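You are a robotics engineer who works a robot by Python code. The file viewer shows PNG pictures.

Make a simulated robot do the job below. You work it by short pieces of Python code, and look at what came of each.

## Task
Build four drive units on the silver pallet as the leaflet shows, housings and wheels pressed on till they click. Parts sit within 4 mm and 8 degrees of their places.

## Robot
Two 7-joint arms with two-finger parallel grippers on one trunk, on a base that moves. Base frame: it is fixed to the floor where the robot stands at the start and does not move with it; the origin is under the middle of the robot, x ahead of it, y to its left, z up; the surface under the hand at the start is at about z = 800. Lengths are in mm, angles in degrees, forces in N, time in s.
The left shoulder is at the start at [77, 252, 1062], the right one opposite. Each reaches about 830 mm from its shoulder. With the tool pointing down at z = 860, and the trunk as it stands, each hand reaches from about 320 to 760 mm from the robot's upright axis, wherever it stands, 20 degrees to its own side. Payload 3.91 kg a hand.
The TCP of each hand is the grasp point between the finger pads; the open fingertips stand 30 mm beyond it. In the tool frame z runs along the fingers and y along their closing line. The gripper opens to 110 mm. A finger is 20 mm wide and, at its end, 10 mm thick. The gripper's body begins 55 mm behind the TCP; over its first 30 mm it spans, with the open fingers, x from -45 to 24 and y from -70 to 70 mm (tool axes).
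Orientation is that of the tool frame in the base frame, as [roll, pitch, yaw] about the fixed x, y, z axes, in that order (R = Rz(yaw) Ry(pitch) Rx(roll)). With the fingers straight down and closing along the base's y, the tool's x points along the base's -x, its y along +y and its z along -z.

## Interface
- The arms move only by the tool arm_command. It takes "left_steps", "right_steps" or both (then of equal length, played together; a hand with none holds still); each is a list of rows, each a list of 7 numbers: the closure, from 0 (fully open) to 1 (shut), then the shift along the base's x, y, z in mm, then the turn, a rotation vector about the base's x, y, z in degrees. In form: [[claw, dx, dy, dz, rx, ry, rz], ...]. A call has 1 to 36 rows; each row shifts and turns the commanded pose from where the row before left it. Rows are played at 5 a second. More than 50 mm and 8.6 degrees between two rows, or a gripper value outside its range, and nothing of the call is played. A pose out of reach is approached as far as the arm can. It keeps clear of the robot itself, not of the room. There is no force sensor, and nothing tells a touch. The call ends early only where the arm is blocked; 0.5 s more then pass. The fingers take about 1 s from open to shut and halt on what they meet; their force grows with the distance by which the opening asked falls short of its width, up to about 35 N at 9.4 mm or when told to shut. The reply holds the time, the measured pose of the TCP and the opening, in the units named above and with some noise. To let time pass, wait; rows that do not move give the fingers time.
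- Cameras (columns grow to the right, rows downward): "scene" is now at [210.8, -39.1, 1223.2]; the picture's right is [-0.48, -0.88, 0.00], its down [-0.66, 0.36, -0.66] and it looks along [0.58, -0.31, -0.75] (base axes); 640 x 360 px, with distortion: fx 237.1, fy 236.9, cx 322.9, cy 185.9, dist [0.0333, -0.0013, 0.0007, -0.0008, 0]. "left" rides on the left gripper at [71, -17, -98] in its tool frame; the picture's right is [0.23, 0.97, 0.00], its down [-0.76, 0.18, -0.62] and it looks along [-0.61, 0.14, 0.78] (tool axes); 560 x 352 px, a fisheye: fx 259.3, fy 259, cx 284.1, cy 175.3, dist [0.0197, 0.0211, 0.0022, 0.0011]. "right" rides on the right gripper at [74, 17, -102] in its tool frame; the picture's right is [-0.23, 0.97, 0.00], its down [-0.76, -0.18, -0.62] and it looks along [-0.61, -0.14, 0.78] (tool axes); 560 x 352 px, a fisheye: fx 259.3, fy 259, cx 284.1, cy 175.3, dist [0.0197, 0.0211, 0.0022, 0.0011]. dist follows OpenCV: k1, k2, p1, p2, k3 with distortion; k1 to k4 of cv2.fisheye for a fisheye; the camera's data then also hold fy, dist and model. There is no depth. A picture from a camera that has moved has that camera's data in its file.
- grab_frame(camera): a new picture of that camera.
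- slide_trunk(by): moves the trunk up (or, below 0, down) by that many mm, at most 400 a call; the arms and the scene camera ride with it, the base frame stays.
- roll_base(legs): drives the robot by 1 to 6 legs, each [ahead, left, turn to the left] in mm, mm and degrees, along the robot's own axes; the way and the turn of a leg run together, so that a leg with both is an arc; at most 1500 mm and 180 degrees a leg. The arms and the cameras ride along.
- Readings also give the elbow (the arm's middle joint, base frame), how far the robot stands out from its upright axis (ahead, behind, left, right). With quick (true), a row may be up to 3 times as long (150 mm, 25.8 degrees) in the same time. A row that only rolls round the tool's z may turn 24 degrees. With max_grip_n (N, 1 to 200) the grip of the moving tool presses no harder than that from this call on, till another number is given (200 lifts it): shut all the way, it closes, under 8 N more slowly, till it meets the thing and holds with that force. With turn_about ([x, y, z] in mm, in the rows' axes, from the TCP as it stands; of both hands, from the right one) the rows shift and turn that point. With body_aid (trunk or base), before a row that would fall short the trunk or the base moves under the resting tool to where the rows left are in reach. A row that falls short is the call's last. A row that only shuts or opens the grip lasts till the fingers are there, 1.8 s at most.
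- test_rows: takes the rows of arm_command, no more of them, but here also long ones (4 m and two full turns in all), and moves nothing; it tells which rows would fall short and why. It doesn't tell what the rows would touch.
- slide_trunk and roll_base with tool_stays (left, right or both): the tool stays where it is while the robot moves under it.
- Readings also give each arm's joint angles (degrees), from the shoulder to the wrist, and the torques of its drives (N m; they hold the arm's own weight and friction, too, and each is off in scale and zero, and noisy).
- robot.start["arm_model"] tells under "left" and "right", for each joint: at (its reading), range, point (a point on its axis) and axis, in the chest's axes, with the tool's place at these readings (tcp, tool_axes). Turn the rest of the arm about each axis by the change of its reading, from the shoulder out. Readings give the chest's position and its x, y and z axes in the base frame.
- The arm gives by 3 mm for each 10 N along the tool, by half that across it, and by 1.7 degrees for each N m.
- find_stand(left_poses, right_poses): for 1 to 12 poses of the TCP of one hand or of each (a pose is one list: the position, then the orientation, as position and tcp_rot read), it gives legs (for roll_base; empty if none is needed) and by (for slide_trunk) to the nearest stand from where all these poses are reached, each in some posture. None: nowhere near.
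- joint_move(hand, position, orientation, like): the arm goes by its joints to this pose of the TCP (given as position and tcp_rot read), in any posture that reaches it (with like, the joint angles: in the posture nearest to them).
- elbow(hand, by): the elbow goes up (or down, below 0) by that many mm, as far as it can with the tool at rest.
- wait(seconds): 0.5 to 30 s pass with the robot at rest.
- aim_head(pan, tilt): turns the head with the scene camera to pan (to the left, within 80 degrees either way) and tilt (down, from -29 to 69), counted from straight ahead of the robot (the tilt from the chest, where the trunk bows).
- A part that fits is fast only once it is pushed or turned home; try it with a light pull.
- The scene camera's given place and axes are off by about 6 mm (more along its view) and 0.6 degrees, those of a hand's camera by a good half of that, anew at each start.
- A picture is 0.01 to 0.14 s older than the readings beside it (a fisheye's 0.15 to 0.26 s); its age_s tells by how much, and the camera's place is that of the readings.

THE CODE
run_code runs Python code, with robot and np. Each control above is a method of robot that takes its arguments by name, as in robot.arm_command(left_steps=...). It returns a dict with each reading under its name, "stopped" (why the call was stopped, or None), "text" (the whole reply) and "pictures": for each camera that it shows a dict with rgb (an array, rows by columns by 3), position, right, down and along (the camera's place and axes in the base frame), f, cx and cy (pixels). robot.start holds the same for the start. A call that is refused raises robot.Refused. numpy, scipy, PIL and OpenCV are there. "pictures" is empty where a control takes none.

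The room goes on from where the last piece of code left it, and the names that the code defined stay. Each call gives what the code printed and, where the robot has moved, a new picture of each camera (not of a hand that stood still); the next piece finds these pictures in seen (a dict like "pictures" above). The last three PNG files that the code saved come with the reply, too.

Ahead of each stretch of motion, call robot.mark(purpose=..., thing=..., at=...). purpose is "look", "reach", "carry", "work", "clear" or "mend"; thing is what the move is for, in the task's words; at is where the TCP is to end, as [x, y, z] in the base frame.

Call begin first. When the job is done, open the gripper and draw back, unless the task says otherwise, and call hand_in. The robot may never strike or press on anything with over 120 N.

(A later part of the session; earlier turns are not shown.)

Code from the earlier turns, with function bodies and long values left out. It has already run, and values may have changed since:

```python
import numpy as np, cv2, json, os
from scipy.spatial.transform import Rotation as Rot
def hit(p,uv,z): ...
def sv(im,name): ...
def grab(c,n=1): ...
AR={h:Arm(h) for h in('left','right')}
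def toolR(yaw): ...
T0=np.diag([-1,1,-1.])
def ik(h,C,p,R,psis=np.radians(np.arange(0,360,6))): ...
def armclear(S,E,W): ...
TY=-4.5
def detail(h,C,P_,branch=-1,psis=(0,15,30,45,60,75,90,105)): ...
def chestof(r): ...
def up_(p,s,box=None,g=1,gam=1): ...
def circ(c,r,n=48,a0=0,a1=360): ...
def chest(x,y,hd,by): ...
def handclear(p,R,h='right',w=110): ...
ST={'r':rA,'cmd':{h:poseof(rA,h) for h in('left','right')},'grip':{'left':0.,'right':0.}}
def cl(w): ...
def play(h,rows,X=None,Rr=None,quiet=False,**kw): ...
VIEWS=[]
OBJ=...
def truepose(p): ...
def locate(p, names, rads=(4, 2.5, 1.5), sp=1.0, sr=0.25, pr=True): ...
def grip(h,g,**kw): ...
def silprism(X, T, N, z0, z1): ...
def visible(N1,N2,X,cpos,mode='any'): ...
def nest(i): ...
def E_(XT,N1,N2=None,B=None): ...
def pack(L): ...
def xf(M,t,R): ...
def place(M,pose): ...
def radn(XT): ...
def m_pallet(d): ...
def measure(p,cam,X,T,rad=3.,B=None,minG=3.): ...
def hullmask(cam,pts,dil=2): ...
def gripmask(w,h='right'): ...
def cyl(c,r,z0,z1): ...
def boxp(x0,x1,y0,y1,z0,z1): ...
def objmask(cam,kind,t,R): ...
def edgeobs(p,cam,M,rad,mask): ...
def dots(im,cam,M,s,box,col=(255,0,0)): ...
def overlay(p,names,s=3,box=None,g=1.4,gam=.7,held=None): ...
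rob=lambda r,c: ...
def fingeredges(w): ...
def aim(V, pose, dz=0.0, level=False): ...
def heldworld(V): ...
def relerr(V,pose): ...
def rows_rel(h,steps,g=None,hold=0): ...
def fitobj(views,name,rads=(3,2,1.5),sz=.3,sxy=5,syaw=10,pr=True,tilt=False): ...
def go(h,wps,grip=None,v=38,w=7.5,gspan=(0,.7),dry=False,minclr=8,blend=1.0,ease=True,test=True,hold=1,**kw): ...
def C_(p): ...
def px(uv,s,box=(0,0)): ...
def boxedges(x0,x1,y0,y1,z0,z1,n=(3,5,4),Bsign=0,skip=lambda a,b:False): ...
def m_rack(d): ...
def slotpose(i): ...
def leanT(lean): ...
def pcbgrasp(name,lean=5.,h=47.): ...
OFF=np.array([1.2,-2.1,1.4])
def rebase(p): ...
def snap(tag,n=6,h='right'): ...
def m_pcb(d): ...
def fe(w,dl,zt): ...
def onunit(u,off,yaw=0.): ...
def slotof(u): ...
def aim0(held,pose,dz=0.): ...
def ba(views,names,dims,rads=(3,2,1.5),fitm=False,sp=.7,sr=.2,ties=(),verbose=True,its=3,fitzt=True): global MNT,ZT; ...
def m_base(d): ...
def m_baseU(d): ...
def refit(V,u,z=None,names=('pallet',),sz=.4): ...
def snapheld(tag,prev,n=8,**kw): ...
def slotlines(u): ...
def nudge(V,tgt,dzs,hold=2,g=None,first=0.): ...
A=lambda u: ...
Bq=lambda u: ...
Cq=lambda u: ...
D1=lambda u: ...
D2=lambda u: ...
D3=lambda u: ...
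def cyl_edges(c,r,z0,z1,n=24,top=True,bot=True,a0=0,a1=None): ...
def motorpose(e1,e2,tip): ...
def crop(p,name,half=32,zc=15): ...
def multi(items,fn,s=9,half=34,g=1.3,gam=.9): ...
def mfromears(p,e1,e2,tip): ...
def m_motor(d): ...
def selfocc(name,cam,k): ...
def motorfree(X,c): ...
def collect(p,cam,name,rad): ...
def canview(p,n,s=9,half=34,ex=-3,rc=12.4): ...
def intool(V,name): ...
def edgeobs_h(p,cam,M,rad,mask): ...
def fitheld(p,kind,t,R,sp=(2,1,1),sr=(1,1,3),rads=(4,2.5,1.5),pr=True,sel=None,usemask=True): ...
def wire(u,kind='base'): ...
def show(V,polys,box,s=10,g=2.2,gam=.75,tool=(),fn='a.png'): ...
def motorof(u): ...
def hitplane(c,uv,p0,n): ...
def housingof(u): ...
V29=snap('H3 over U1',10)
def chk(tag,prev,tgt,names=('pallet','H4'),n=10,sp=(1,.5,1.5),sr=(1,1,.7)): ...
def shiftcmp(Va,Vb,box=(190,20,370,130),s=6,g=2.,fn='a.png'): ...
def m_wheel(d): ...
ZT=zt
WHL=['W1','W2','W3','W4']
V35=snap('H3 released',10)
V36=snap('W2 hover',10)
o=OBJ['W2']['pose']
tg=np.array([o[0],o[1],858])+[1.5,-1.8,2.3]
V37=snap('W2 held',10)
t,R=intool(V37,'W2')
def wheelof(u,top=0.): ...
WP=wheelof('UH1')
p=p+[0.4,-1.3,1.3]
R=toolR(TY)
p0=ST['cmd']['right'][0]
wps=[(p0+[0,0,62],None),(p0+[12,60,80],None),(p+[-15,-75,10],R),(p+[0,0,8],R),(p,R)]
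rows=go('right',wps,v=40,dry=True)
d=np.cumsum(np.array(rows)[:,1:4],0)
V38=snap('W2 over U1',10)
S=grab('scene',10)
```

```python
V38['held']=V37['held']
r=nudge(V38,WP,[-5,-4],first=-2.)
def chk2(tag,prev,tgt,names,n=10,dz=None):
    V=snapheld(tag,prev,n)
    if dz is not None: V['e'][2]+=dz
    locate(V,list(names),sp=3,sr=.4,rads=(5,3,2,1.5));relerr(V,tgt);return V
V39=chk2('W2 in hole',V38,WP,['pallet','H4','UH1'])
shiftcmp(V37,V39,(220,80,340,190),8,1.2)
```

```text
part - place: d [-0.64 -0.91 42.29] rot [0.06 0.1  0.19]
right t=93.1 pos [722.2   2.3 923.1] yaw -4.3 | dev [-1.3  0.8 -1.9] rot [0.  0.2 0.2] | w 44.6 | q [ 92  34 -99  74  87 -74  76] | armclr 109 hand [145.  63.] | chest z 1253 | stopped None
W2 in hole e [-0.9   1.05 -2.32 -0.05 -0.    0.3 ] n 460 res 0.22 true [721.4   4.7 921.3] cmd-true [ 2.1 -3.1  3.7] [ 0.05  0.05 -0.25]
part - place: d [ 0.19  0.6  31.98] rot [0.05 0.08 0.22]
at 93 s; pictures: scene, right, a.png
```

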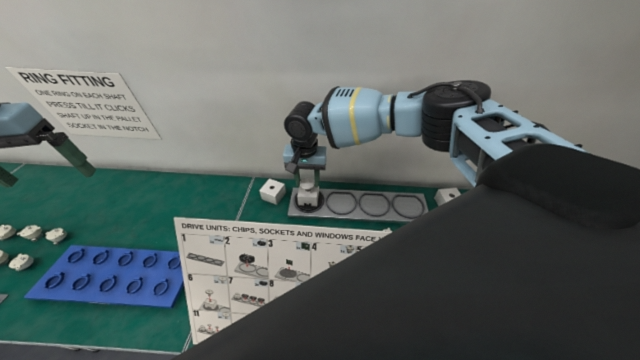

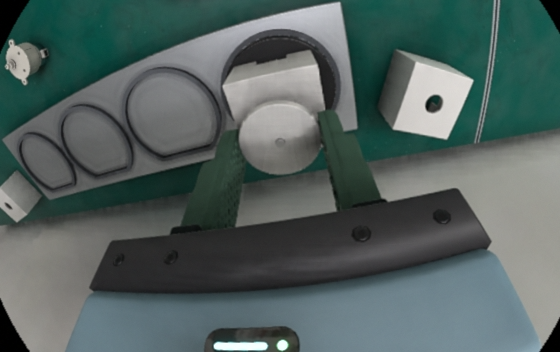

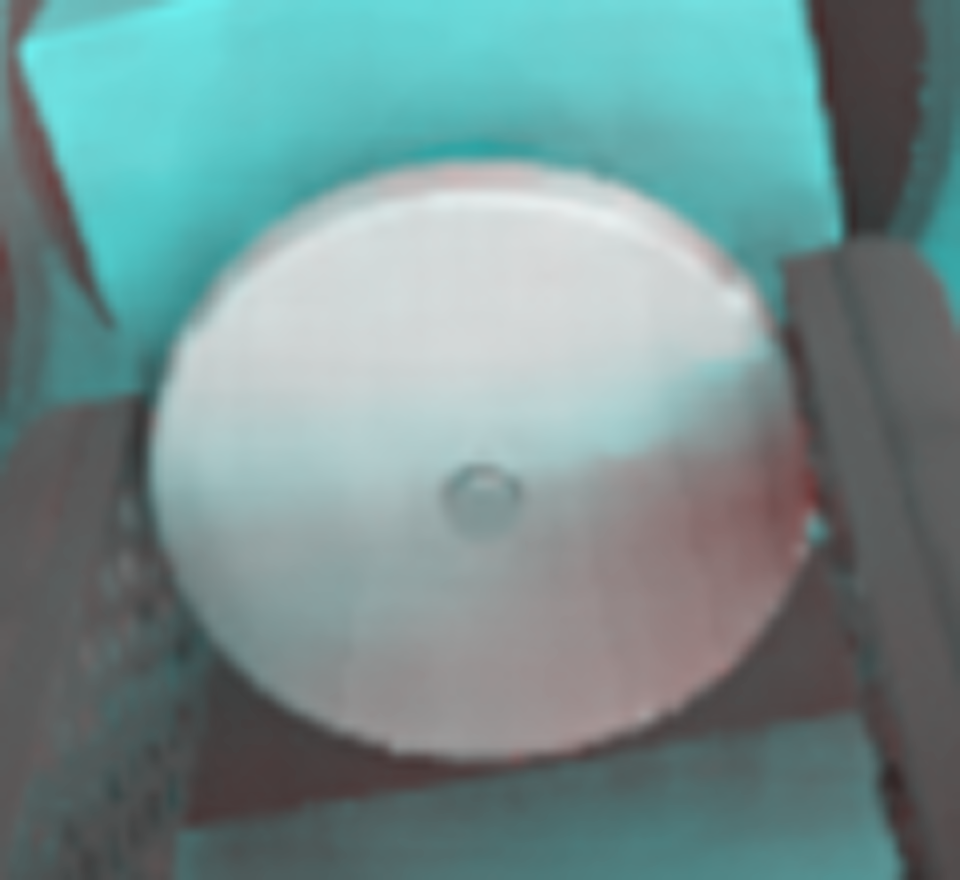

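```python
robot.mark(purpose='work',thing='press first wheel on',at=[float(a) for a in ST['cmd']['right'][0]-[0,0,10]])
r=play('right',rows_rel('right',[(-.2,-.45,-1),(0,0,-3),(0,0,-3),(0,0,-2.5)],hold=2))
V40=chk2('W2 down',V39,WP,['pallet','H4','UH1'])
print(r['right_joint torques'])
shiftcmp(V37,V40,(220,80,340,190),6,1.2)
```

```text
right t=94.4 pos [723.    1.8 915.7] yaw -4.3 | dev [-0.3  0.7  0.2] rot [0.  0.2 0.2] | w 44.6 | q [ 91  33 -99  73  86 -74  76] | armclr 106 hand [148.  62.] | chest z 1253 | stopped None
W2 down e [-0.88  1.66 -0.88  0.01 -0.04  0.31] n 458 res 0.24 true [721.2   4.9 913.2] cmd-true [ 2.1 -3.8  2.3] [-0.01  0.09 -0.26]
part - place: d [1.000e-02 7.700e-01 2.392e+01] rot [0.1  0.06 0.24]
[17.5, 1.13, 6.14, -0.65, 0.0, -0.04, 0.01]
at 94 s; pictures: scene, right, a.png
```

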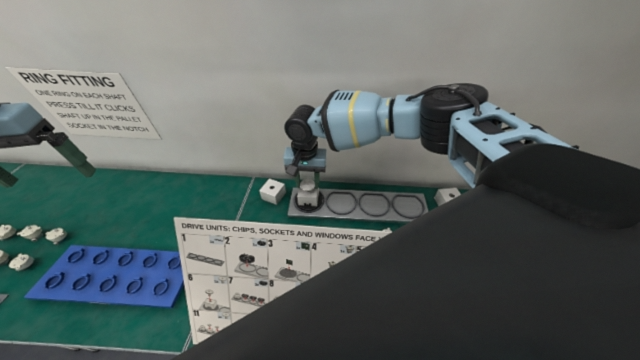

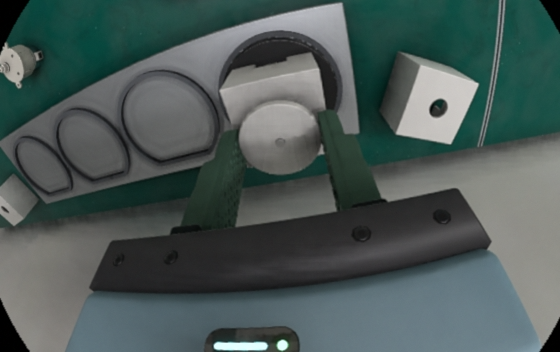

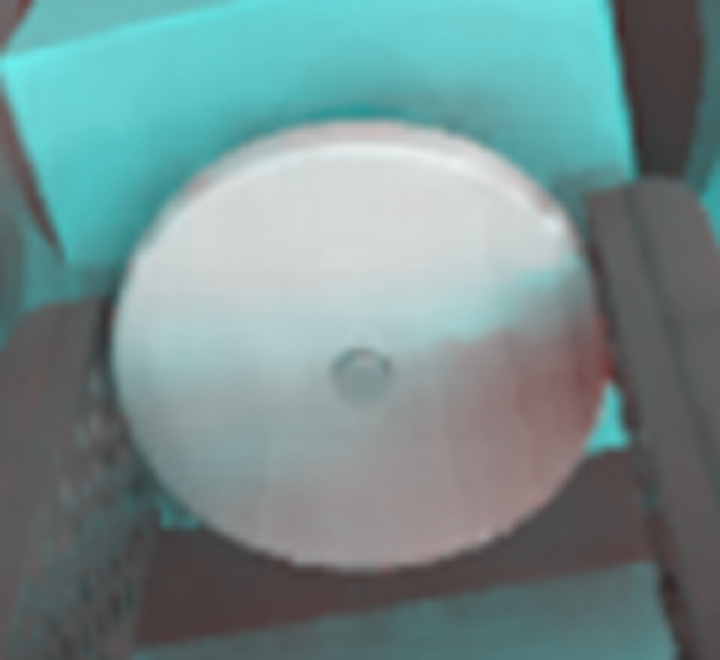

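```python
r=play('right',rows_rel('right',[(0,-.2,-2),(0,0,-2),(0,0,-2)],hold=2))
V41=chk2('W2 press',V40,WP,['pallet','H4','UH1'],dz=4.5)
print(r['right_joint torques'])
shiftcmp(V37,V41,(220,80,340,190),6,1.2)
```

```text
right t=95.5 pos [722.2   2.4 913.9] yaw -4.3 | dev [-1.1  1.5  4.4] rot [0.2 0.1 0.2] | w 44.6 | q [  92   33 -101   74   87  -73   76] | armclr 106 hand [147.  63.] | chest z 1251 | stopped None
W2 press e [-1.22  1.5   4.    0.12 -0.12  0.26] n 461 res 0.23 true [720.9   4.5 912.1] cmd-true [ 2.4 -3.6 -2.6] [-0.13  0.17 -0.21]
part - place: d [-0.28  0.44 22.81] rot [ 0.23 -0.02  0.19]
[13.09, 1.32, 3.16, -0.88, -0.03, 0.09, -0.02]
at 96 s; pictures: scene, a.png
```

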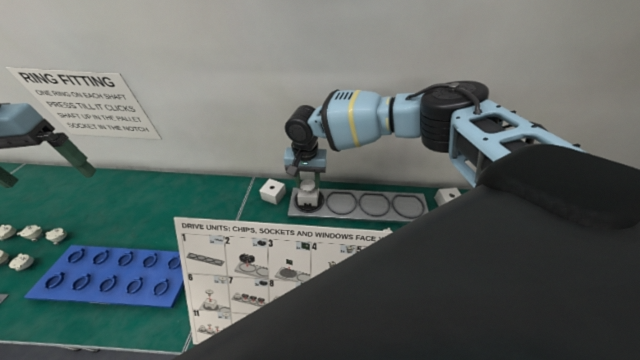

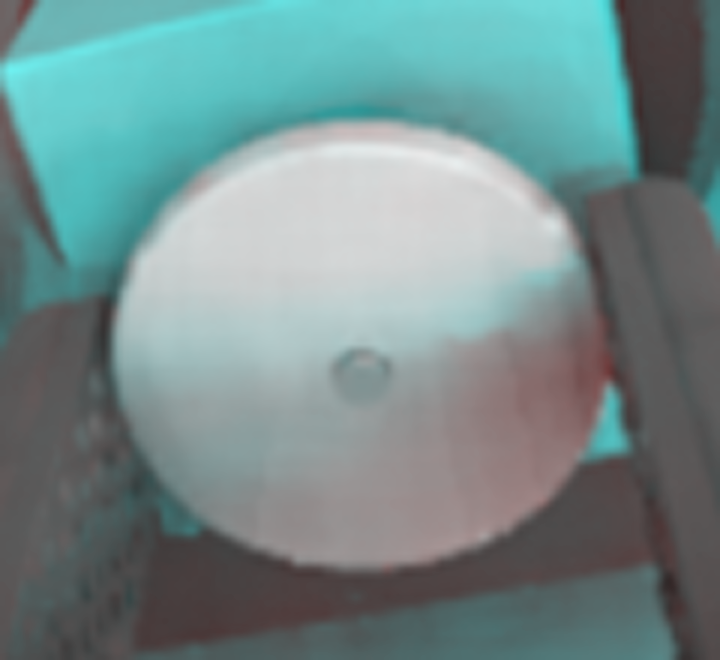

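```python
r=play('right',rows_rel('right',[(0,0,-1.8),(0,0,-1.7)],hold=2))
V42=chk2('W2 press2',V41,WP,['pallet','H4','UH1'],dz=3.5,n=16)
Sa=grab('scene',24)
print(r['right_joint torques'])
sv(up_(V42,14,(235,35,315,85),2.6,.7),'a.png');sv(up_(Sa,22,(290,175,330,215),1.5,.8),'b.png')
```

```text
right t=96.4 pos [722.4   2.7 913.8] yaw -4.4 | dev [-0.9  1.8  7.8] rot [ 0.2 -0.   0.1] | w 44.6 | q [  92   33 -101   73   87  -73   76] | armclr 106 hand [147.  64.] | chest z 1252 | stopped None
W2 press2 e [-1.11  1.71  7.4   0.07 -0.13  0.26] n 459 res 0.22 true [721.    4.7 912. ] cmd-true [ 2.3 -3.8 -6. ] [-0.07  0.18 -0.21]
part - place: d [-0.18  0.63 22.7 ] rot [ 0.18 -0.03  0.18]
[9.78, 0.45, 1.26, -0.87, -0.13, 0.51, 0.01]
at 96 s; pictures: scene, a.png, b.png
```

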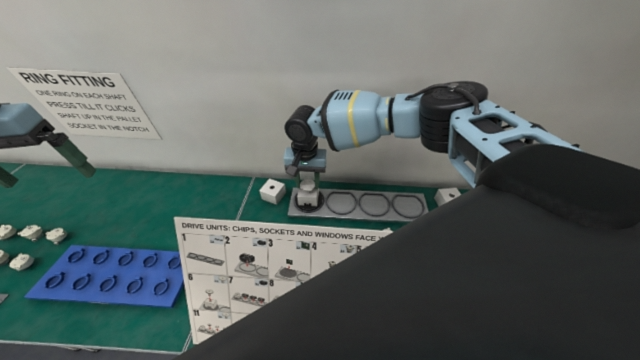

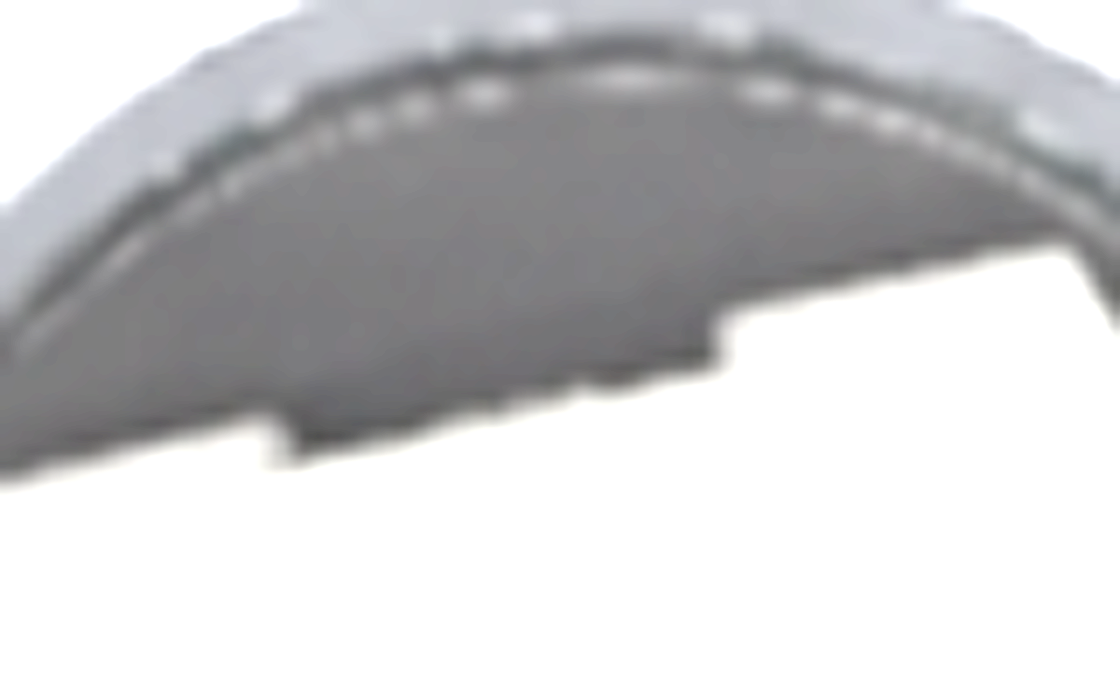

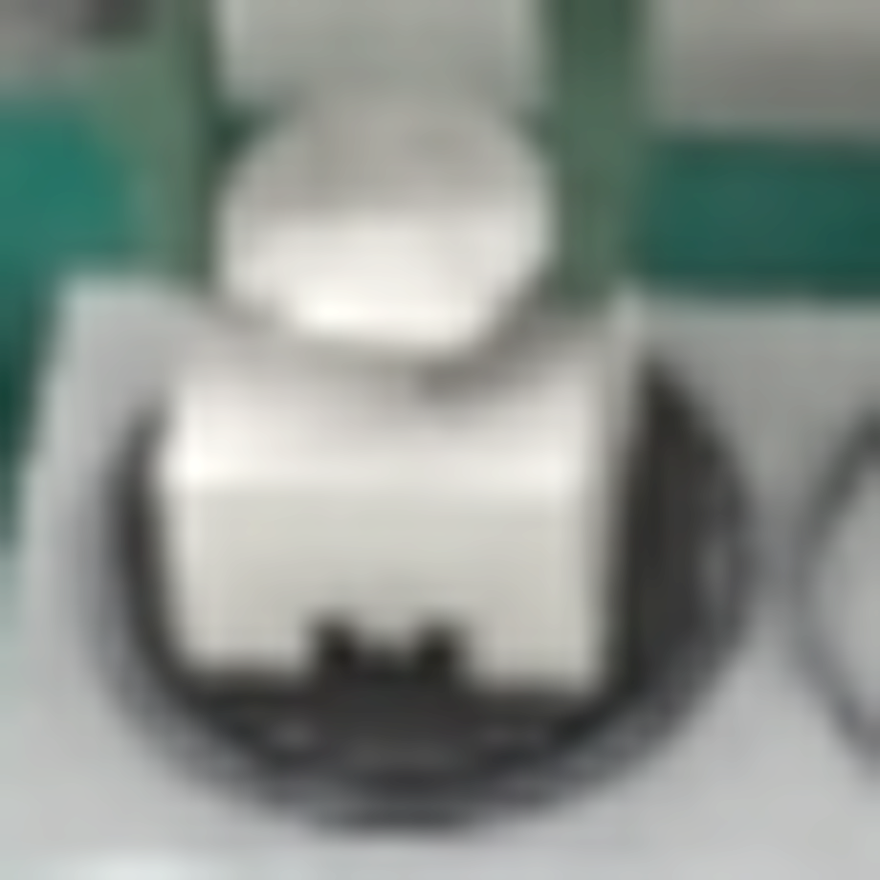

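```python
robot.mark(purpose='work',thing='light pull on first wheel',at=[float(a) for a in ST['cmd']['right'][0]+[0,0,12]])
r=play('right',rows_rel('right',[(0,0,4.5),(0,0,4.5),(0,0,3)],hold=2))
V43=chk2('W2 pull',V42,WP,['pallet','H4'],dz=-8.3,n=16)
Sb=grab('scene',24)
print(r['right_joint torques'])
shiftcmp(V42,V43,(190,20,370,130),6,1.6)
sv(np.hstack([up_(S_,16,(290,175,330,215),1.5,.8) for S_ in (Sa,Sb)]),'b.png')
sv(up_(V43,14,(235,35,315,85),2.6,.7),'c.png')
```

```text
right t=97.5 pos [722.    1.8 916.9] yaw -4.3 | dev [-1.3  0.9 -1.1] rot [ 0.1 -0.   0.2] | w 44.6 | q [  92   34 -101   74   87  -73   76] | armclr 107 hand [146.  64.] | chest z 1251 | stopped None
W2 pull e [-0.8   0.64 -1.67  0.02 -0.13  0.26] n 417 res 0.23 true [721.3   3.6 914.9] cmd-true [ 2.  -2.7  3.1] [-0.02  0.18 -0.21]
part - place: d [ 0.22 -0.43 25.63] rot [ 0.12 -0.04  0.19]
[18.37, 0.69, 6.92, -1.27, -0.07, -0.08, -0.04]
at 98 s; pictures: scene, right, a.png, b.png, c.png
```

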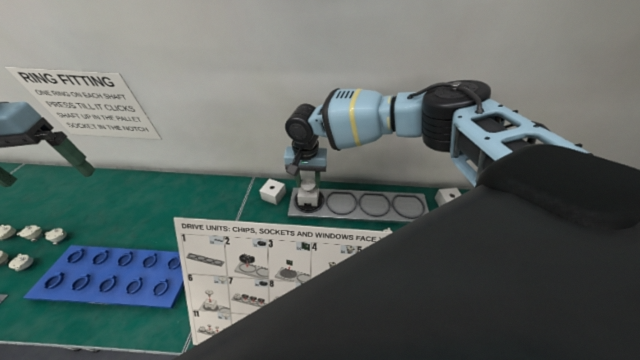

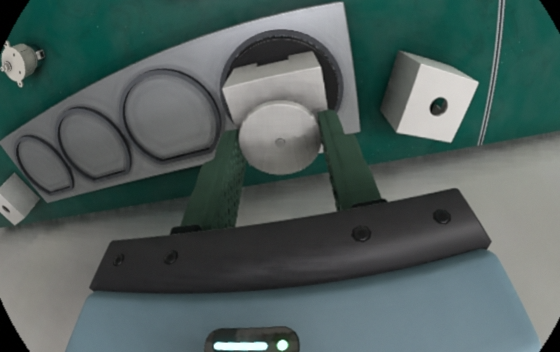

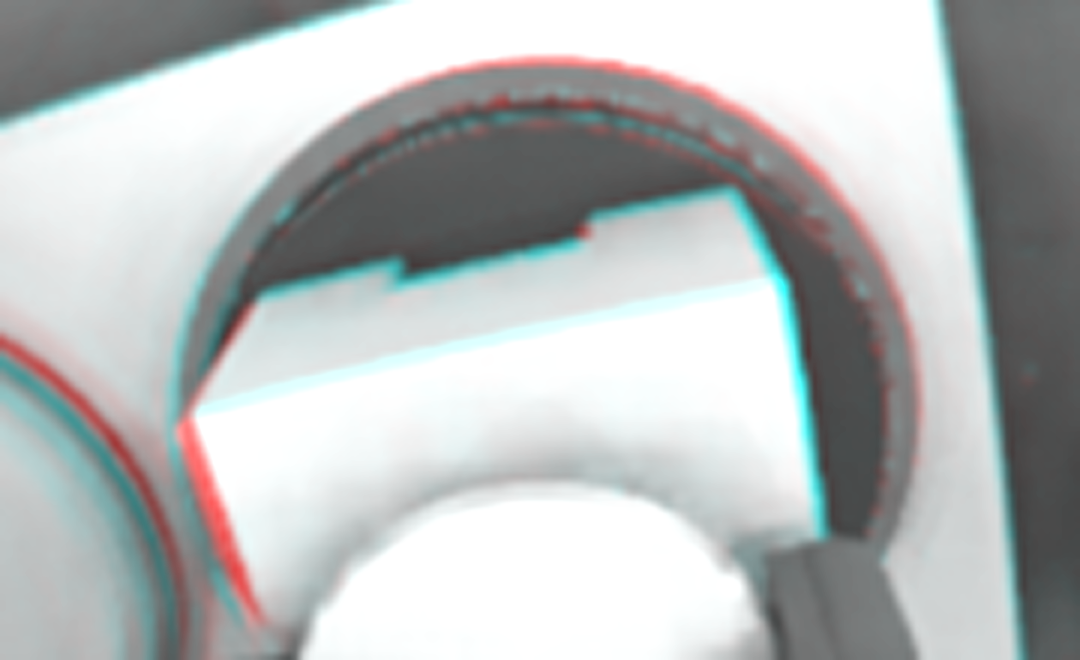

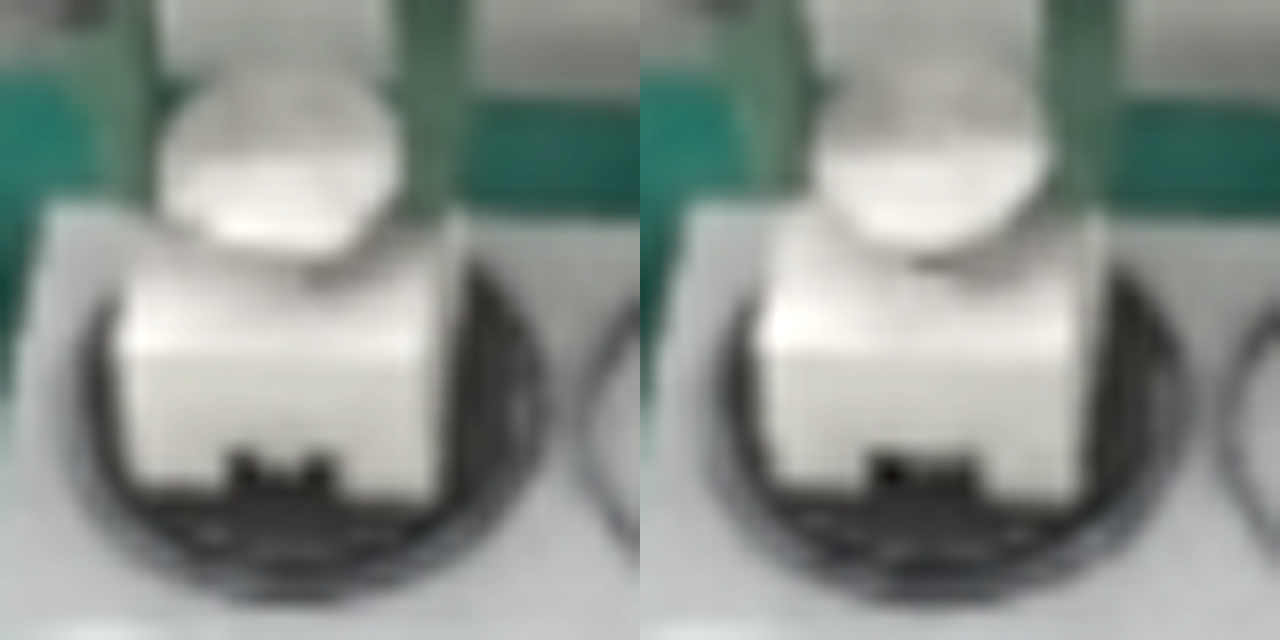

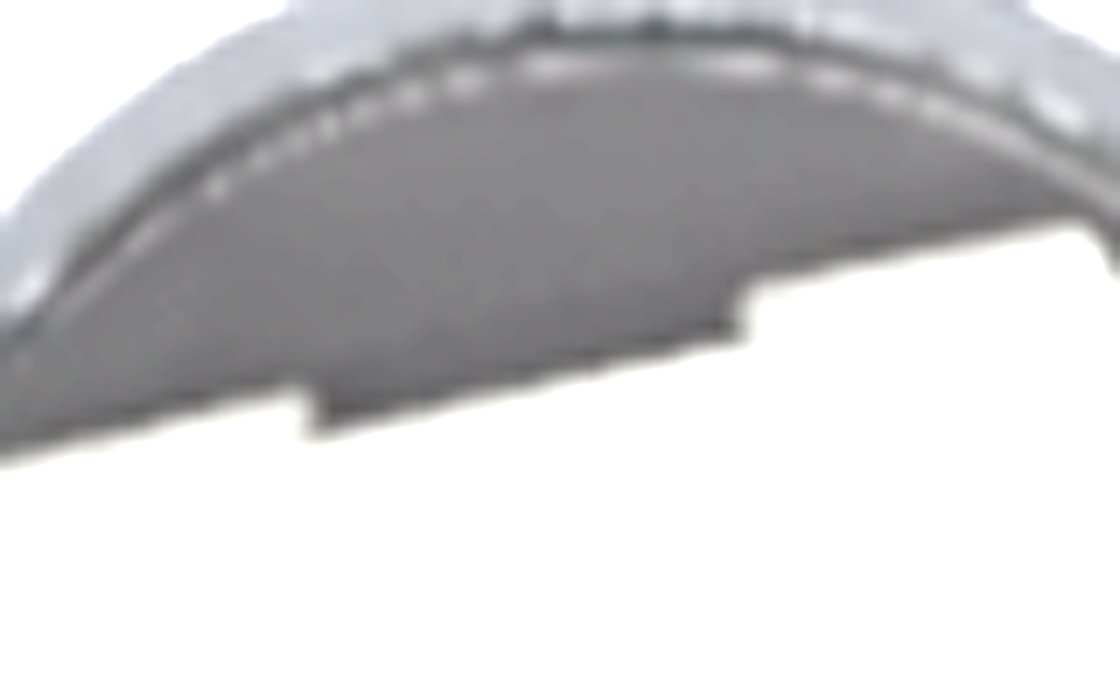

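```python
CA=chestof(ST['r']);print(CA[0],ST['r'].keys())
N=[nest(i) for i in range(4)];print(np.round(N,1))
for r_ in (45,48,90):
    o=OBJ['B3']['pose'];print(r_,'pick',detail('right',CA,(o[0],o[1],834,o[3]+r_),psis=(60,75,90,105)),np.round(handclear(np.array([o[0],o[1],834]),toolR(o[3]+r_))),np.round(handclear(np.array([o[0],o[1],900]),toolR(o[3]+r_))))
    print('  place',detail('right',CA,(N[1][0],N[1][1],849,-4+r_),psis=(60,75,90,105)),np.round(handclear(np.array([N[1][0],N[1][1],849]),toolR(-4+r_))))
```

```text
[ 128.7  -66.5 1250.6] dict_keys(['stopped', 'text', 'time_s', 'left_position', 'left_tcp_rot', 'left_grip_width', 'left_joint angles', 'left_joint torques', 'left_elbow', 'right_position', 'right_tcp_rot', 'right_grip_width', 'right_joint angles', 'right_joint torques', 'right_elbow', "right joints allow a turn about the tool's z of", 'trunk travel left (down, up)', 'robot x, y, heading', 'stands out', 'chest position', 'chest axes', 'head pan, tilt', 'pictures'])
[[ 722.1    4.2  811.4   -3.7]
 [ 715.3 -101.9  811.4   -3.7]
 [ 708.5 -208.   811.4   -3.7]
 [ 701.7 -314.   811.4   -3.7]]
45 pick 60:c68,m4(j7)q7=167 75:c68,m7(j7)q7=164 90:c68,m12(j7)q7=159 105:c61,m17(j7)q7=154 [ 68. 184.] [ 65. 184.]
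  place 60:c133,m20(j3)q7=28 75:c121,m40(j3)q7=28 90:c105,m41(j6)q7=26 105:c87,m32(j6)q7=22 [183.  48.]
48 pick 60:c68,m7(j7)q7=164 75:c68,m10(j7)q7=161 90:c68,m15(j7)q7=156 105:c61,m20(j7)q7=151 [ 66. 185.] [ 65. 185.]
  place 60:c133,m20(j3)q7=25 75:c121,m40(j3)q7=25 90:c105,m41(j6)q7=23 105:c87,m32(j6)q7=19 [181.  46.]
90 pick 60:c68,m16(j3)q7=122 75:c68,m32(j3)q7=119 90:c68,m42(j6)q7=114 105:c61,m31(j6)q7=109 [ 65. 202.] [ 32. 202.]
  place 60:c133,m20(j3)q7=-16 75:c121,m40(j3)q7=-16 90:c105,m41(j6)q7=-18 105:c87,m32(j6)q7=-22 [155.  43.]
at 98 s; pictures: none, as the robot has not moved
```

```python
PO={}
def addp(n,x,y,zs,yaw):
    for z in zs: PO['%s@%d'%(n,z)]=(x,y,z,yaw)
addp('B1',401.7,-274.4,(834,890),4);addp('B2',360,-423,(834,890),-94.5)
for i in range(3): addp('P%d'%(i+1),*slotpose(i)[:2],(846,905),-4.8)
addp('M2',367,-607,(847,900),-82.8);addp('M3',307.6,-526,(847,900),-101.4);addp('M4',588,-226.7,(847,900),-109.4)
addp('H1',590,-437,(840,920),-118.3);addp('H2',721,-449,(840,920),96);addp('H4',756,125.5,(840,920),-24.2)
addp('W1',520,-524,(858,925),-4.5);addp('W4',584,-600,(858,925),-4.5)
for i in (1,2,3): addp('N%d'%(i+1),N[i][0],N[i][1],(849,935),-4.5)
def evalp(C,P_,psis=np.radians([60,75,90])):
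    so=[s for s in ik('right',C,P_[:3],toolR(P_[3]),psis) if s[1][5]<0]
    if not so: return None
    rng=AR['right'].rng;v=[(np.degrees(np.minimum(q-rng[:,0],rng[:,1]-q)).min(),armclear(S,E,W),np.linalg.norm(W-S),np.degrees(np.minimum(q-rng[:,0],rng[:,1]-q)).argmin()+1) for ps,q,S,E,W in so]
    return max(v)
def evalstand(st,skip=()):
    C=chest(*st);S=C[0]+C[1]@[20,-252,0];bad=[]
    for k,P_ in PO.items():
        if k.split('@')[0] in skip: continue
        v=evalp(C,P_)
        if v is None: bad.append(k+':X')
        elif v[0]<12 or v[1]<40 or v[2]>615: bad.append('%s:m%d(j%d),c%d,d%d'%(k,v[0],v[3],v[1],v[2]))
    print(st,S.round(),' '.join(bad))
for st in [(133,-66,30,175),(50,-66,30,175),(30,-66,30,175),(50,-100,30,175),(110,-40,15,175),(90,-40,15,175),(170,-30,0,175),(150,-30,0,175),(0,-110,45,175),(60,-50,25,175),(60,-50,25,189)]: evalstand(st)
```

```text
(133, -66, 30, 175) [ 274. -276. 1248.] B1@834:m0(j4),c22,d257 B1@890:X B2@834:m4(j4),c175,d281 B2@890:X P1@846:m12(j4),c31,d319 P1@905:m5(j4),c33,d284 P2@905:m5(j4),c70,d281 P3@905:m6(j4),c116,d289 M2@847:m5(j1),c204,d403 M2@900:m0(j1),c204,d378 M3@847:m4(j1),c204,d328 M3@900:m0(j1),c204,d297 M4@847:m8(j3),c88,d381 M4@900:m8(j7),c89,d354 H4@840:X H4@920:m14(j4),c74,d642
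(50, -66, 30, 175) [ 191. -276. 1248.] B1@834:m10(j4),c22,d307 B1@890:m2(j4),c34,d269 B2@834:m11(j1),c175,d316 B2@890:m4(j4),c183,d279 P1@846:m26(j4),c31,d385 P1@905:m20(j4),c33,d356 M2@900:m10(j2),c266,d406 M3@847:m5(j1),c266,d347 M3@900:m1(j2),c266,d317 M4@847:X M4@900:X H4@840:X H4@920:X
(30, -66, 30, 175) [ 171. -276. 1248.] B1@834:m13(j4),c22,d321 B1@890:m5(j4),c34,d285 B2@890:m7(j4),c183,d292 P1@846:m30(j4),c31,d402 P1@905:m24(j4),c33,d374 M3@847:m8(j2),c282,d354 M3@900:m5(j2),c282,d325 M4@847:m1(j7),c72,d469 M4@900:m0(j7),c80,d448 H2@840:m41(j4),c185,d616 H4@840:X H4@920:X
(50, -100, 30, 175) [ 191. -310. 1248.] B1@834:m10(j4),c22,d309 B1@890:m3(j4),c34,d271 B2@834:m9(j4),c175,d302 B2@890:m1(j4),c183,d263 P1@846:m27(j4),c31,d388 P1@905:m21(j4),c33,d360 M2@900:m10(j2),c275,d379 M3@847:m6(j1),c275,d323 M3@900:m3(j2),c275,d291 M4@847:X M4@900:X H4@840:X H4@920:X
(110, -40, 15, 175) [ 192. -279. 1248.] B1@834:m10(j4),c22,d306 B1@890:m2(j4),c34,d268 B2@834:m11(j4),c175,d314 B2@890:m4(j4),c183,d277 P1@846:m26(j4),c31,d385 P1@905:m20(j4),c33,d356 M3@900:m11(j4),c266,d315 M4@847:X M4@900:X H4@840:X H4@920:X
(90, -40, 15, 175) [ 172. -279. 1248.] B1@834:m12(j4),c22,d320 B1@890:m5(j4),c34,d284 B2@890:m6(j4),c183,d290 P1@846:m30(j4),c31,d401 P1@905:m24(j4),c33,d374 M4@847:m1(j7),c73,d469 M4@900:X H4@840:X H4@920:X
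(170, -30, 0, 175) [ 187. -282. 1248.] B1@834:m10(j4),c22,d309 B1@890:m3(j4),c34,d272 B2@834:m11(j4),c175,d315 B2@890:m4(j4),c183,d278 P1@846:m27(j4),c31,d389 P1@905:m21(j4),c33,d360 M3@900:m11(j4),c270,d314 M4@847:X M4@900:X H4@840:X H4@920:X
(150, -30, 0, 175) [ 167. -282. 1248.] B1@834:m13(j4),c22,d324 B1@890:m6(j4),c34,d288 B2@890:m7(j4),c183,d291 P1@846:m31(j4),c31,d405 P1@905:m25(j4),c33,d378 M4@847:m1(j7),c72,d473 M4@900:m0(j7),c80,d452 H2@840:m40(j4),c186,d618 H4@840:X H4@920:X
(0, -110, 45, 175) [ 190. -276. 1248.] B1@834:m10(j4),c22,d307 B1@890:m2(j4),c34,d269 B2@834:m8(j1),c175,d316 B2@890:m4(j4),c183,d280 P1@846:m26(j4),c31,d386 P1@905:m20(j4),c33,d357 M2@847:m5(j1),c267,d430 M2@900:m0(j1),c267,d406 M3@847:m4(j1),c267,d347 M3@900:m0(j1),c267,d317 M4@847:X M4@900:X H4@840:X H4@920:X
(60, -50, 25, 175) [ 182. -271. 1248.] B1@834:m11(j4),c22,d313 B1@890:m3(j4),c34,d276 B2@890:m6(j4),c183,d287 P1@846:m28(j4),c31,d392 P1@905:m22(j4),c33,d364 M3@847:m10(j2),c272,d353 M3@900:m7(j2),c272,d324 M4@847:m0(j7),c73,d459 M4@900:X H4@840:X H4@920:X
(60, -50, 25, 189) [ 171. -276. 1263.] B1@834:m15(j4),c22,d332 B1@890:m7(j4),c34,d294 B2@890:m8(j4),c183,d301 P1@846:m32(j4),c31,d410 P1@905:m25(j4),c33,d381 M3@847:m9(j3),c290,d363 M3@900:m11(j2),c291,d333 M4@847:m2(j7),c72,d476 M4@900:m0(j7),c80,d454 H2@840:m38(j4),c184,d621 H4@840:X H4@920:X
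at 98 s; pictures: none, as the robot has not moved
```

```python
c=C_(VIEWS[6]);print([hit(c,px(uv,2),ZT+2).round() for uv in [(758,315),(763,150),(760,20)]])
for st in [(70,-47,20,175),(100,-49,45,175),(125,-25,38,175),(150,-5,30,175),(115,-45,42,175)]: evalstand(st,skip=() if st[0]==70 else ('B1','B2','P1','P2','P3','M2','M3'))
print(ST['r']['stands out'],ST['r']['left_elbow'],ST['r']['robot x, y, heading'])
```

```text
[array([525., 222., 798.]), array([519., 147., 798.]), array([516., 100., 798.])]
(70, -47, 20, 175) [ 172. -278. 1248.] B1@834:m12(j4),c22,d320 B1@890:m5(j4),c34,d284 B2@890:m6(j4),c183,d290 P1@846:m30(j4),c31,d401 P1@905:m24(j4),c33,d373 M4@847:m1(j7),c73,d468 M4@900:X H4@840:X H4@920:X
(100, -49, 45, 175) [ 290. -215. 1248.] M4@847:m2(j7),c86,d364 M4@900:m0(j7),c89,d336 H4@840:m41(j4),c68,d616 W1@858:m6(j2),c185,d433 W1@925:m3(j2),c185,d407
(125, -25, 38, 175) [ 294. -213. 1248.] M4@847:m2(j7),c86,d362 M4@900:m0(j7),c89,d334 W1@925:m9(j2),c183,d406
(150, -5, 30, 175) [ 291. -215. 1248.] M4@847:m2(j7),c86,d364 M4@900:m0(j7),c89,d336 H4@840:m38(j2),c52,d615
(115, -45, 42, 175) [ 296. -221. 1248.] M4@847:m4(j7),c86,d359 M4@900:m3(j7),c89,d331 H4@840:m42(j4),c55,d615 W1@858:m8(j2),c181,d426 W1@925:m5(j2),c181,d399
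[669.0, 280.0, 413.0, 485.0] [246.3, 403.2, 1286.9] [133.3, -66.5, 30.0]
at 98 s; pictures: none, as the robot has not moved
```

```python
for st in [(133,-66,30,175),(70,-47,20,175),(55,-10,20,175),(50,0,20,175),(125,-25,38,175)]:
    C=chest(*st);print(st,(C[0]+C[1]@[20,-252,0]).round())
    for z in (847,900): print('   ',detail('right',C,(588,-226.7,z,-109.4),psis=(0,15,30,45,60,75,90,105,120)))
for st in [(55,-10,20,175),(50,0,20,175),(75,0,15,175)]: evalstand(st,skip=('H4',))
```

```text
(133, -66, 30, 175) [ 274. -276. 1248.]
    30:c89,m10(j1)q7=-146 45:c89,m5(j1)q7=-155 60:c88,m8(j3)q7=-162 75:c87,m3(j7)q7=-168 120:c75,m3(j7)q7=168
    30:c89,m10(j2)q7=-154 45:c89,m12(j7)q7=-159 60:c89,m8(j7)q7=-163 75:c89,m3(j7)q7=-168
(70, -47, 20, 175) [ 172. -278. 1248.]
    90:c73,m1(j7)q7=170 105:c68,m6(j7)q7=165 120:c62,m13(j7)q7=158
    30:c89,m0(j2)q7=169 105:c73,m4(j7)q7=167 120:c64,m10(j7)q7=161
(55, -10, 20, 175) [ 157. -241. 1248.]
    30:c73,m4(j1)q7=163 60:c71,m3(j7)q7=168 75:c68,m4(j7)q7=167 90:c64,m8(j7)q7=163 105:c59,m13(j7)q7=158 120:c53,m19(j7)q7=152
    30:c87,m4(j2)q7=160 45:c86,m4(j7)q7=167 60:c84,m3(j7)q7=168 75:c80,m4(j7)q7=167 90:c74,m6(j7)q7=165 105:c65,m10(j7)q7=161 120:c55,m15(j6)q7=155
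(50, 0, 20, 175) [ 152. -231. 1248.]
    30:c71,m4(j1)q7=160 60:c69,m5(j7)q7=166 75:c65,m7(j7)q7=164 90:c61,m10(j7)q7=161 105:c56,m15(j7)q7=156 120:c50,m21(j7)q7=150
    30:c86,m6(j2)q7=158 45:c85,m7(j7)q7=164 60:c83,m5(j7)q7=166 75:c78,m6(j7)q7=165 90:c72,m8(j7)q7=163 105:c63,m12(j7)q7=159 120:c52,m15(j6)q7=153
(125, -25, 38, 175) [ 294. -213. 1248.]
    0:c89,m4(j2)q7=-73 15:c89,m16(j2)q7=-128 30:c89,m21(j4)q7=-149 45:c87,m10(j7)q7=-161 60:c86,m2(j7)q7=-169 105:c72,m4(j7)q7=167 120:c63,m13(j7)q7=158
    0:c89,m0(j2)q7=-73 15:c89,m12(j2)q7=-141 30:c89,m14(j7)q7=-157 45:c89,m7(j7)q7=-164 60:c89,m0(j7)q7=-171 105:c76,m1(j7)q7=170 120:c64,m9(j7)q7=162
(55, -10, 20, 175) [ 157. -241. 1248.] B1@834:m15(j4),c22,d332 B1@890:m8(j4),c34,d298 P1@846:m33(j4),c31,d413 P1@905:m27(j4),c33,d387 M4@847:m8(j7),c64,d479 M4@900:m6(j7),c74,d458 H2@840:m21(j4),c128,d639 H2@920:m41(j4),c188,d616 N2@849:m43(j6),c35,d611
(50, 0, 20, 175) [ 152. -231. 1248.] B1@834:m16(j4),c22,d337 B1@890:m9(j4),c34,d303 P1@846:m34(j4),c31,d418 P1@905:m28(j4),c33,d392 M4@847:m10(j7),c61,d483 M4@900:m8(j7),c72,d463 H2@840:X H2@920:m36(j4),c175,d624 N2@849:m43(j4),c30,d614
(75, 0, 15, 175) [ 157. -239. 1248.] B1@834:m15(j4),c22,d333 B1@890:m8(j4),c34,d298 P1@846:m33(j4),c31,d414 P1@905:m27(j4),c33,d387 M4@847:m8(j7),c63,d480 M4@900:m6(j7),c74,d459 H2@840:m19(j4),c122,d640 H2@920:m40(j4),c186,d617 N2@849:m43(j6),c35,d611
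at 98 s; pictures: none, as the robot has not moved
```

```python
robot.mark(purpose='clear',thing='first wheel',at=[float(a) for a in ST['cmd']['right'][0]+[0,0,22]])
r=play('right',rows_rel('right',[(0,.4,-2),(0,0,-1.8)],hold=0)+[[cl(58),0,0,0,0,0,0]])
OBJ['UW1']={'kind':'wheel','pose':WP+[0,0,22.7,0],'table':False};OBJ['W2old']=OBJ.pop('W2')
Sc=grab('scene',24)
sv(np.hstack([up_(S_,12,(290,175,330,215),1.5,.8) for S_ in (Sa,Sb,Sc)]),'b.png')
o=OBJ['B3']['pose'];p0=ST['cmd']['right'][0];yB=o[3]+48;tg=np.array([o[0],o[1],872])+OFF
wps=[(p0+[0,0,26],None),(p0+[-45,-2,26],-12),((600,-24,905),-52),(tg,yB)]
rows=go('right',wps,grip=cl(110),gspan=(.0,.7),v=35,dry=True);d=np.cumsum(np.array(rows)[:,1:7],0);print(d.round(1))
```

```text
right t=98.4 pos [721.7   2.1 912.6] yaw -4.3 | dev [-1.6  0.8 -1.6] rot [ 0.1 -0.   0.2] | w 58.4 | q [  92   33 -101   74   87  -73   76] | armclr 105 hand [147.  64.] | chest z 1251 | stopped None
rows 11 clear leaflet/wall [63. 64.] every row is in reach
[[  -0.9   -0.     7.1   -0.     0.    -0.2]
 [ -12.1   -0.6   21.5   -0.     0.    -2.1]
 [ -37.5   -2.3   24.7   -0.     0.    -7.1]
 [ -57.    -5.7   20.3   -0.    -0.   -13.8]
 [ -71.4   -9.8   14.1   -0.    -0.   -21. ]
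 [ -85.4  -14.     7.8   -0.    -0.   -28.1]
 [ -99.5  -18.2    1.5   -0.    -0.   -35.3]
 [-113.5  -22.3   -5.5   -0.    -0.   -42.5]
 [-127.5  -25.9  -18.4   -0.    -0.   -49.6]
 [-138.5  -28.3  -35.1   -0.    -0.   -55.1]
 [-141.9  -28.9  -40.8   -0.    -0.   -56.8]]
at 98 s; pictures: scene, right, b.png
```

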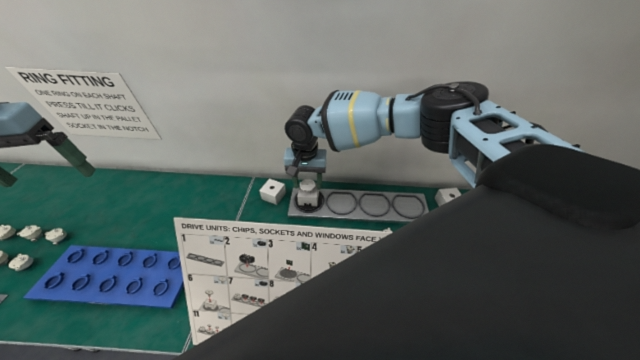

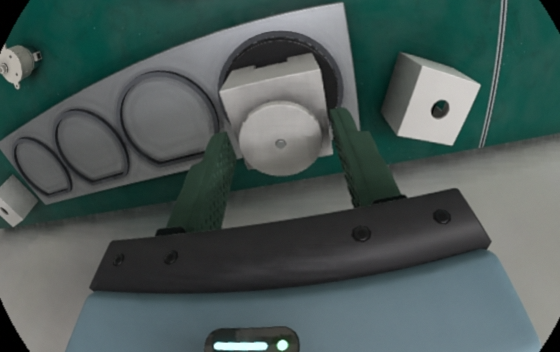

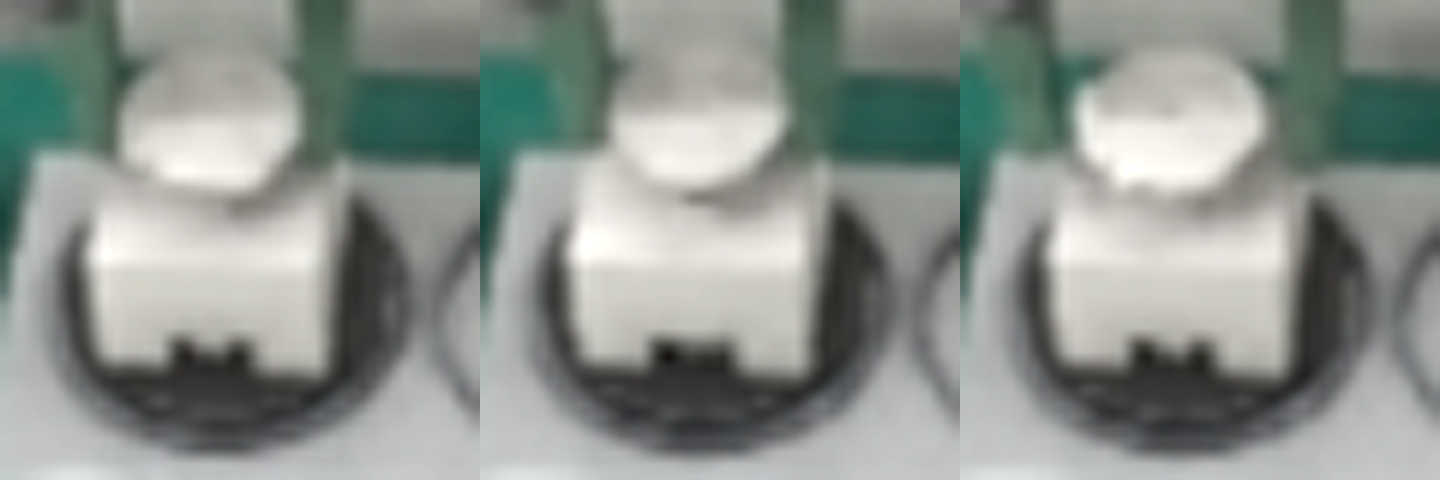

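```python
robot.mark(purpose='reach',thing='second base',at=[float(a) for a in tg])
r=go('right',wps,grip=cl(110),gspan=(.0,.7),v=35,hold=2)
V44=snap('B3 hover',10);V44['e']=np.array([-.6,.8,-1.5,0,0,0]);V44['occ']={'pallet':['U1','UH1','UW1']};V44['full']=[0]
locate(V44,['pallet','M4'],sp=1.5,sr=.2,rads=(5,3,2,1.5));fitobj([V44],'B3',rads=(4,2.5,1.5))
sv(overlay(V44,['pallet','B3','M4'],2,None,1.5,.7),'a.png')
```

```text
right t=101.5 pos [581.7 -26.8 871.7] yaw -61.1 | dev [ 0.3  0.8 -1.7] rot [0.1 0.  0.2] | w 110.1 | q [  85   41 -103  105   72  -71  159] | armclr 63 hand [ 64. 183.] | chest z 1252 | stopped None
B3 hover e [ 0.34  2.45 -2.75 -0.07  0.11  0.13] n 55 res 0.14 true [580.6 -23.1 869.3] cmd-true [ 0.9 -4.5  4.1] [ 0.07 -0.06 -0.08]
B3 [ 580.26  -23.79  796.56 -109.31] moved [0.01 1.74 0.07 0.03] tilt [0. 0.] n 121 res 0.23
at 102 s; pictures: scene, right, a.png
```

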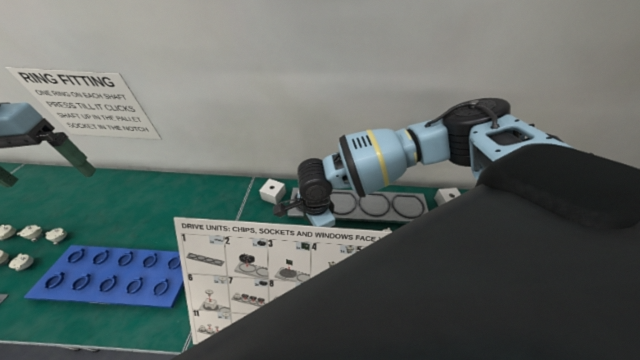

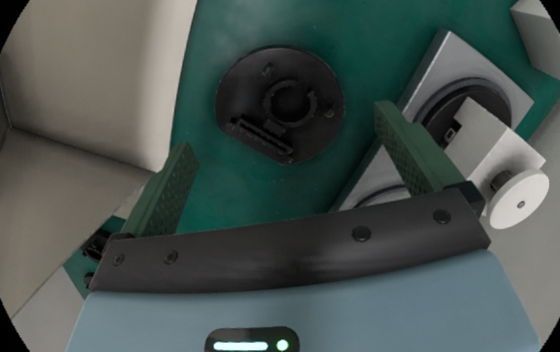

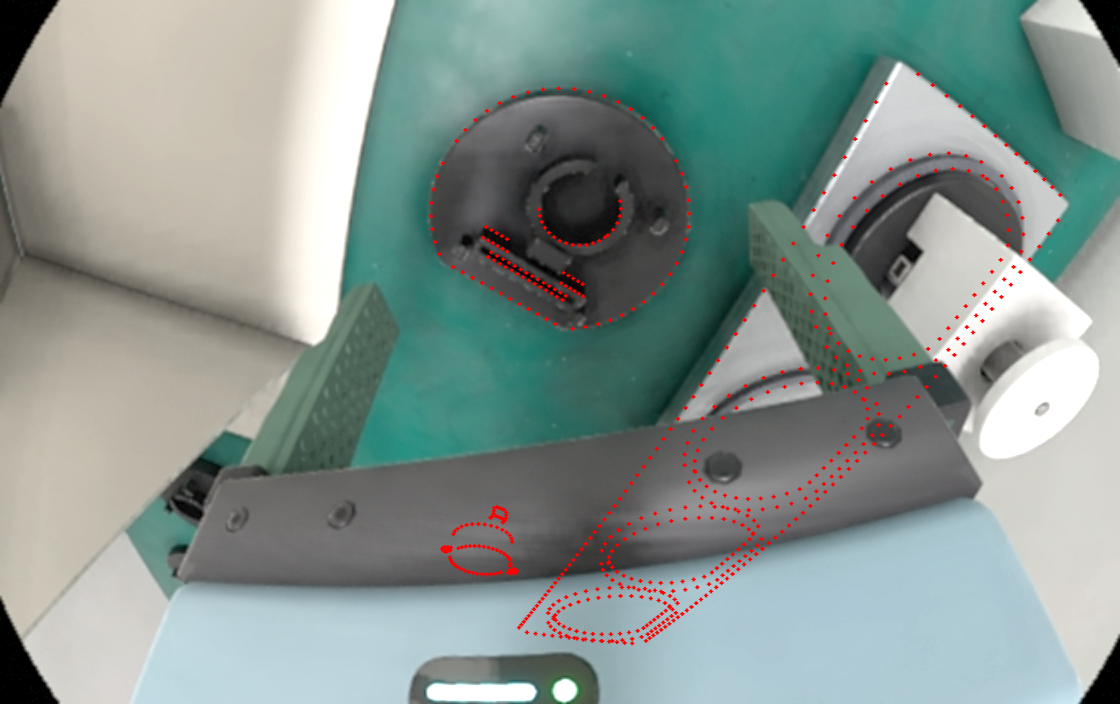

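```python
for i in (7,8,9,10,11):
    v=VIEWS[i];print(v['tag'],v['cmd'][0].round(1),truepose(v)[0].round(1),v['grip'],None if 'held' not in v else (v['held'][1].round(2),Rot.from_matrix(T0@v['held'][2]).as_rotvec(degrees=True).round(1)))
print(hit(C_(V44),px((318,343),2),ZT+2),hit(C_(V44),px((350,180),2),ZT+2))
```

```text
b4 pre [597.  154.3 831. ] [596.9 156.  829.1] 110.3 None
b4 held [597.  154.3 831. ] [596.1 156.9 828.6] 88.2 None
b4 over nest [723.5   3.7 866. ] [721.6   5.8 866.6] 88.2 (array([ 1.8 , -0.13, 32.81]), array([0.2, 0.7, 1.3]))
b4 low [725.9   1.5 850.3] [724.3   4.3 848.8] 88.2 (array([ 1.770e+00, -2.000e-02,  3.276e+01]), array([0.3, 0.1, 1.4]))
b4 set [7.257e+02 7.000e-01 8.460e+02] [724.9   6.6 848.6] 98.7 None
[ 491.56853756 -109.18318247  798.49544257] [503.9254226  -28.9766894  798.49544257]
at 102 s; pictures: none, as the robot has not moved
```

```python
def graspat(V,name,h,yaw=None):
    t,R=truepose(V);o=OBJ[name]['pose'];return V['cmd'][0]+(o[:3]+[0,0,h]-t)
tg=graspat(V44,'B3',37.6);print(tg)
robot.mark(purpose='reach',thing='second base',at=[float(a) for a in tg])
r=go('right',[(tg,None)],grip=cl(100),gspan=(.3,1),v=18,hold=0)
r=grip('right',1.0,max_grip_n=30)
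V45=snap('B3 held',10);V45['e']=V44['e'].copy()
t,R=intool(V45,'B3');print(t)
fitheld(V45,'base',t,R,sp=(2,1,1.5),sr=(.7,.7,3))
sv(overlay(V45,[],4,(150,20,410,220),2.2,.7,held=V45['held']),'a.png')
```

```text
[581.11218214 -28.33275071 838.30972011]
right t=102.8 pos [581.4 -27.5 837. ] yaw -61.1 | dev [ 0.3  0.8 -1.3] rot [0.  0.1 0.2] | w 99.8 | q [  83   39 -105  101   70  -67  159] | armclr 69 hand [ 70. 183.] | chest z 1251 | stopped None
right t=103.6 pos [581.6 -27.7 836.9] yaw -61.1 | dev [ 0.5  0.6 -1.4] rot [0.  0.1 0.2] | w 88.4 | q [  83   39 -105  101   70  -67  159] | armclr 69 hand [ 70. 183.] | chest z 1251 | stopped None
[2.07423206e-02 5.92225720e-02 3.75999476e+01]
held base [ 0.54  0.54 38.24] rot [  0.36   0.21 -47.87] d [ 0.52  0.48  0.64 -0.31  0.01 -0.17] sd [0.14 0.09 0.19 0.31 0.32 0.33] n 106 res 0.31
at 104 s; pictures: scene, right, a.png
```

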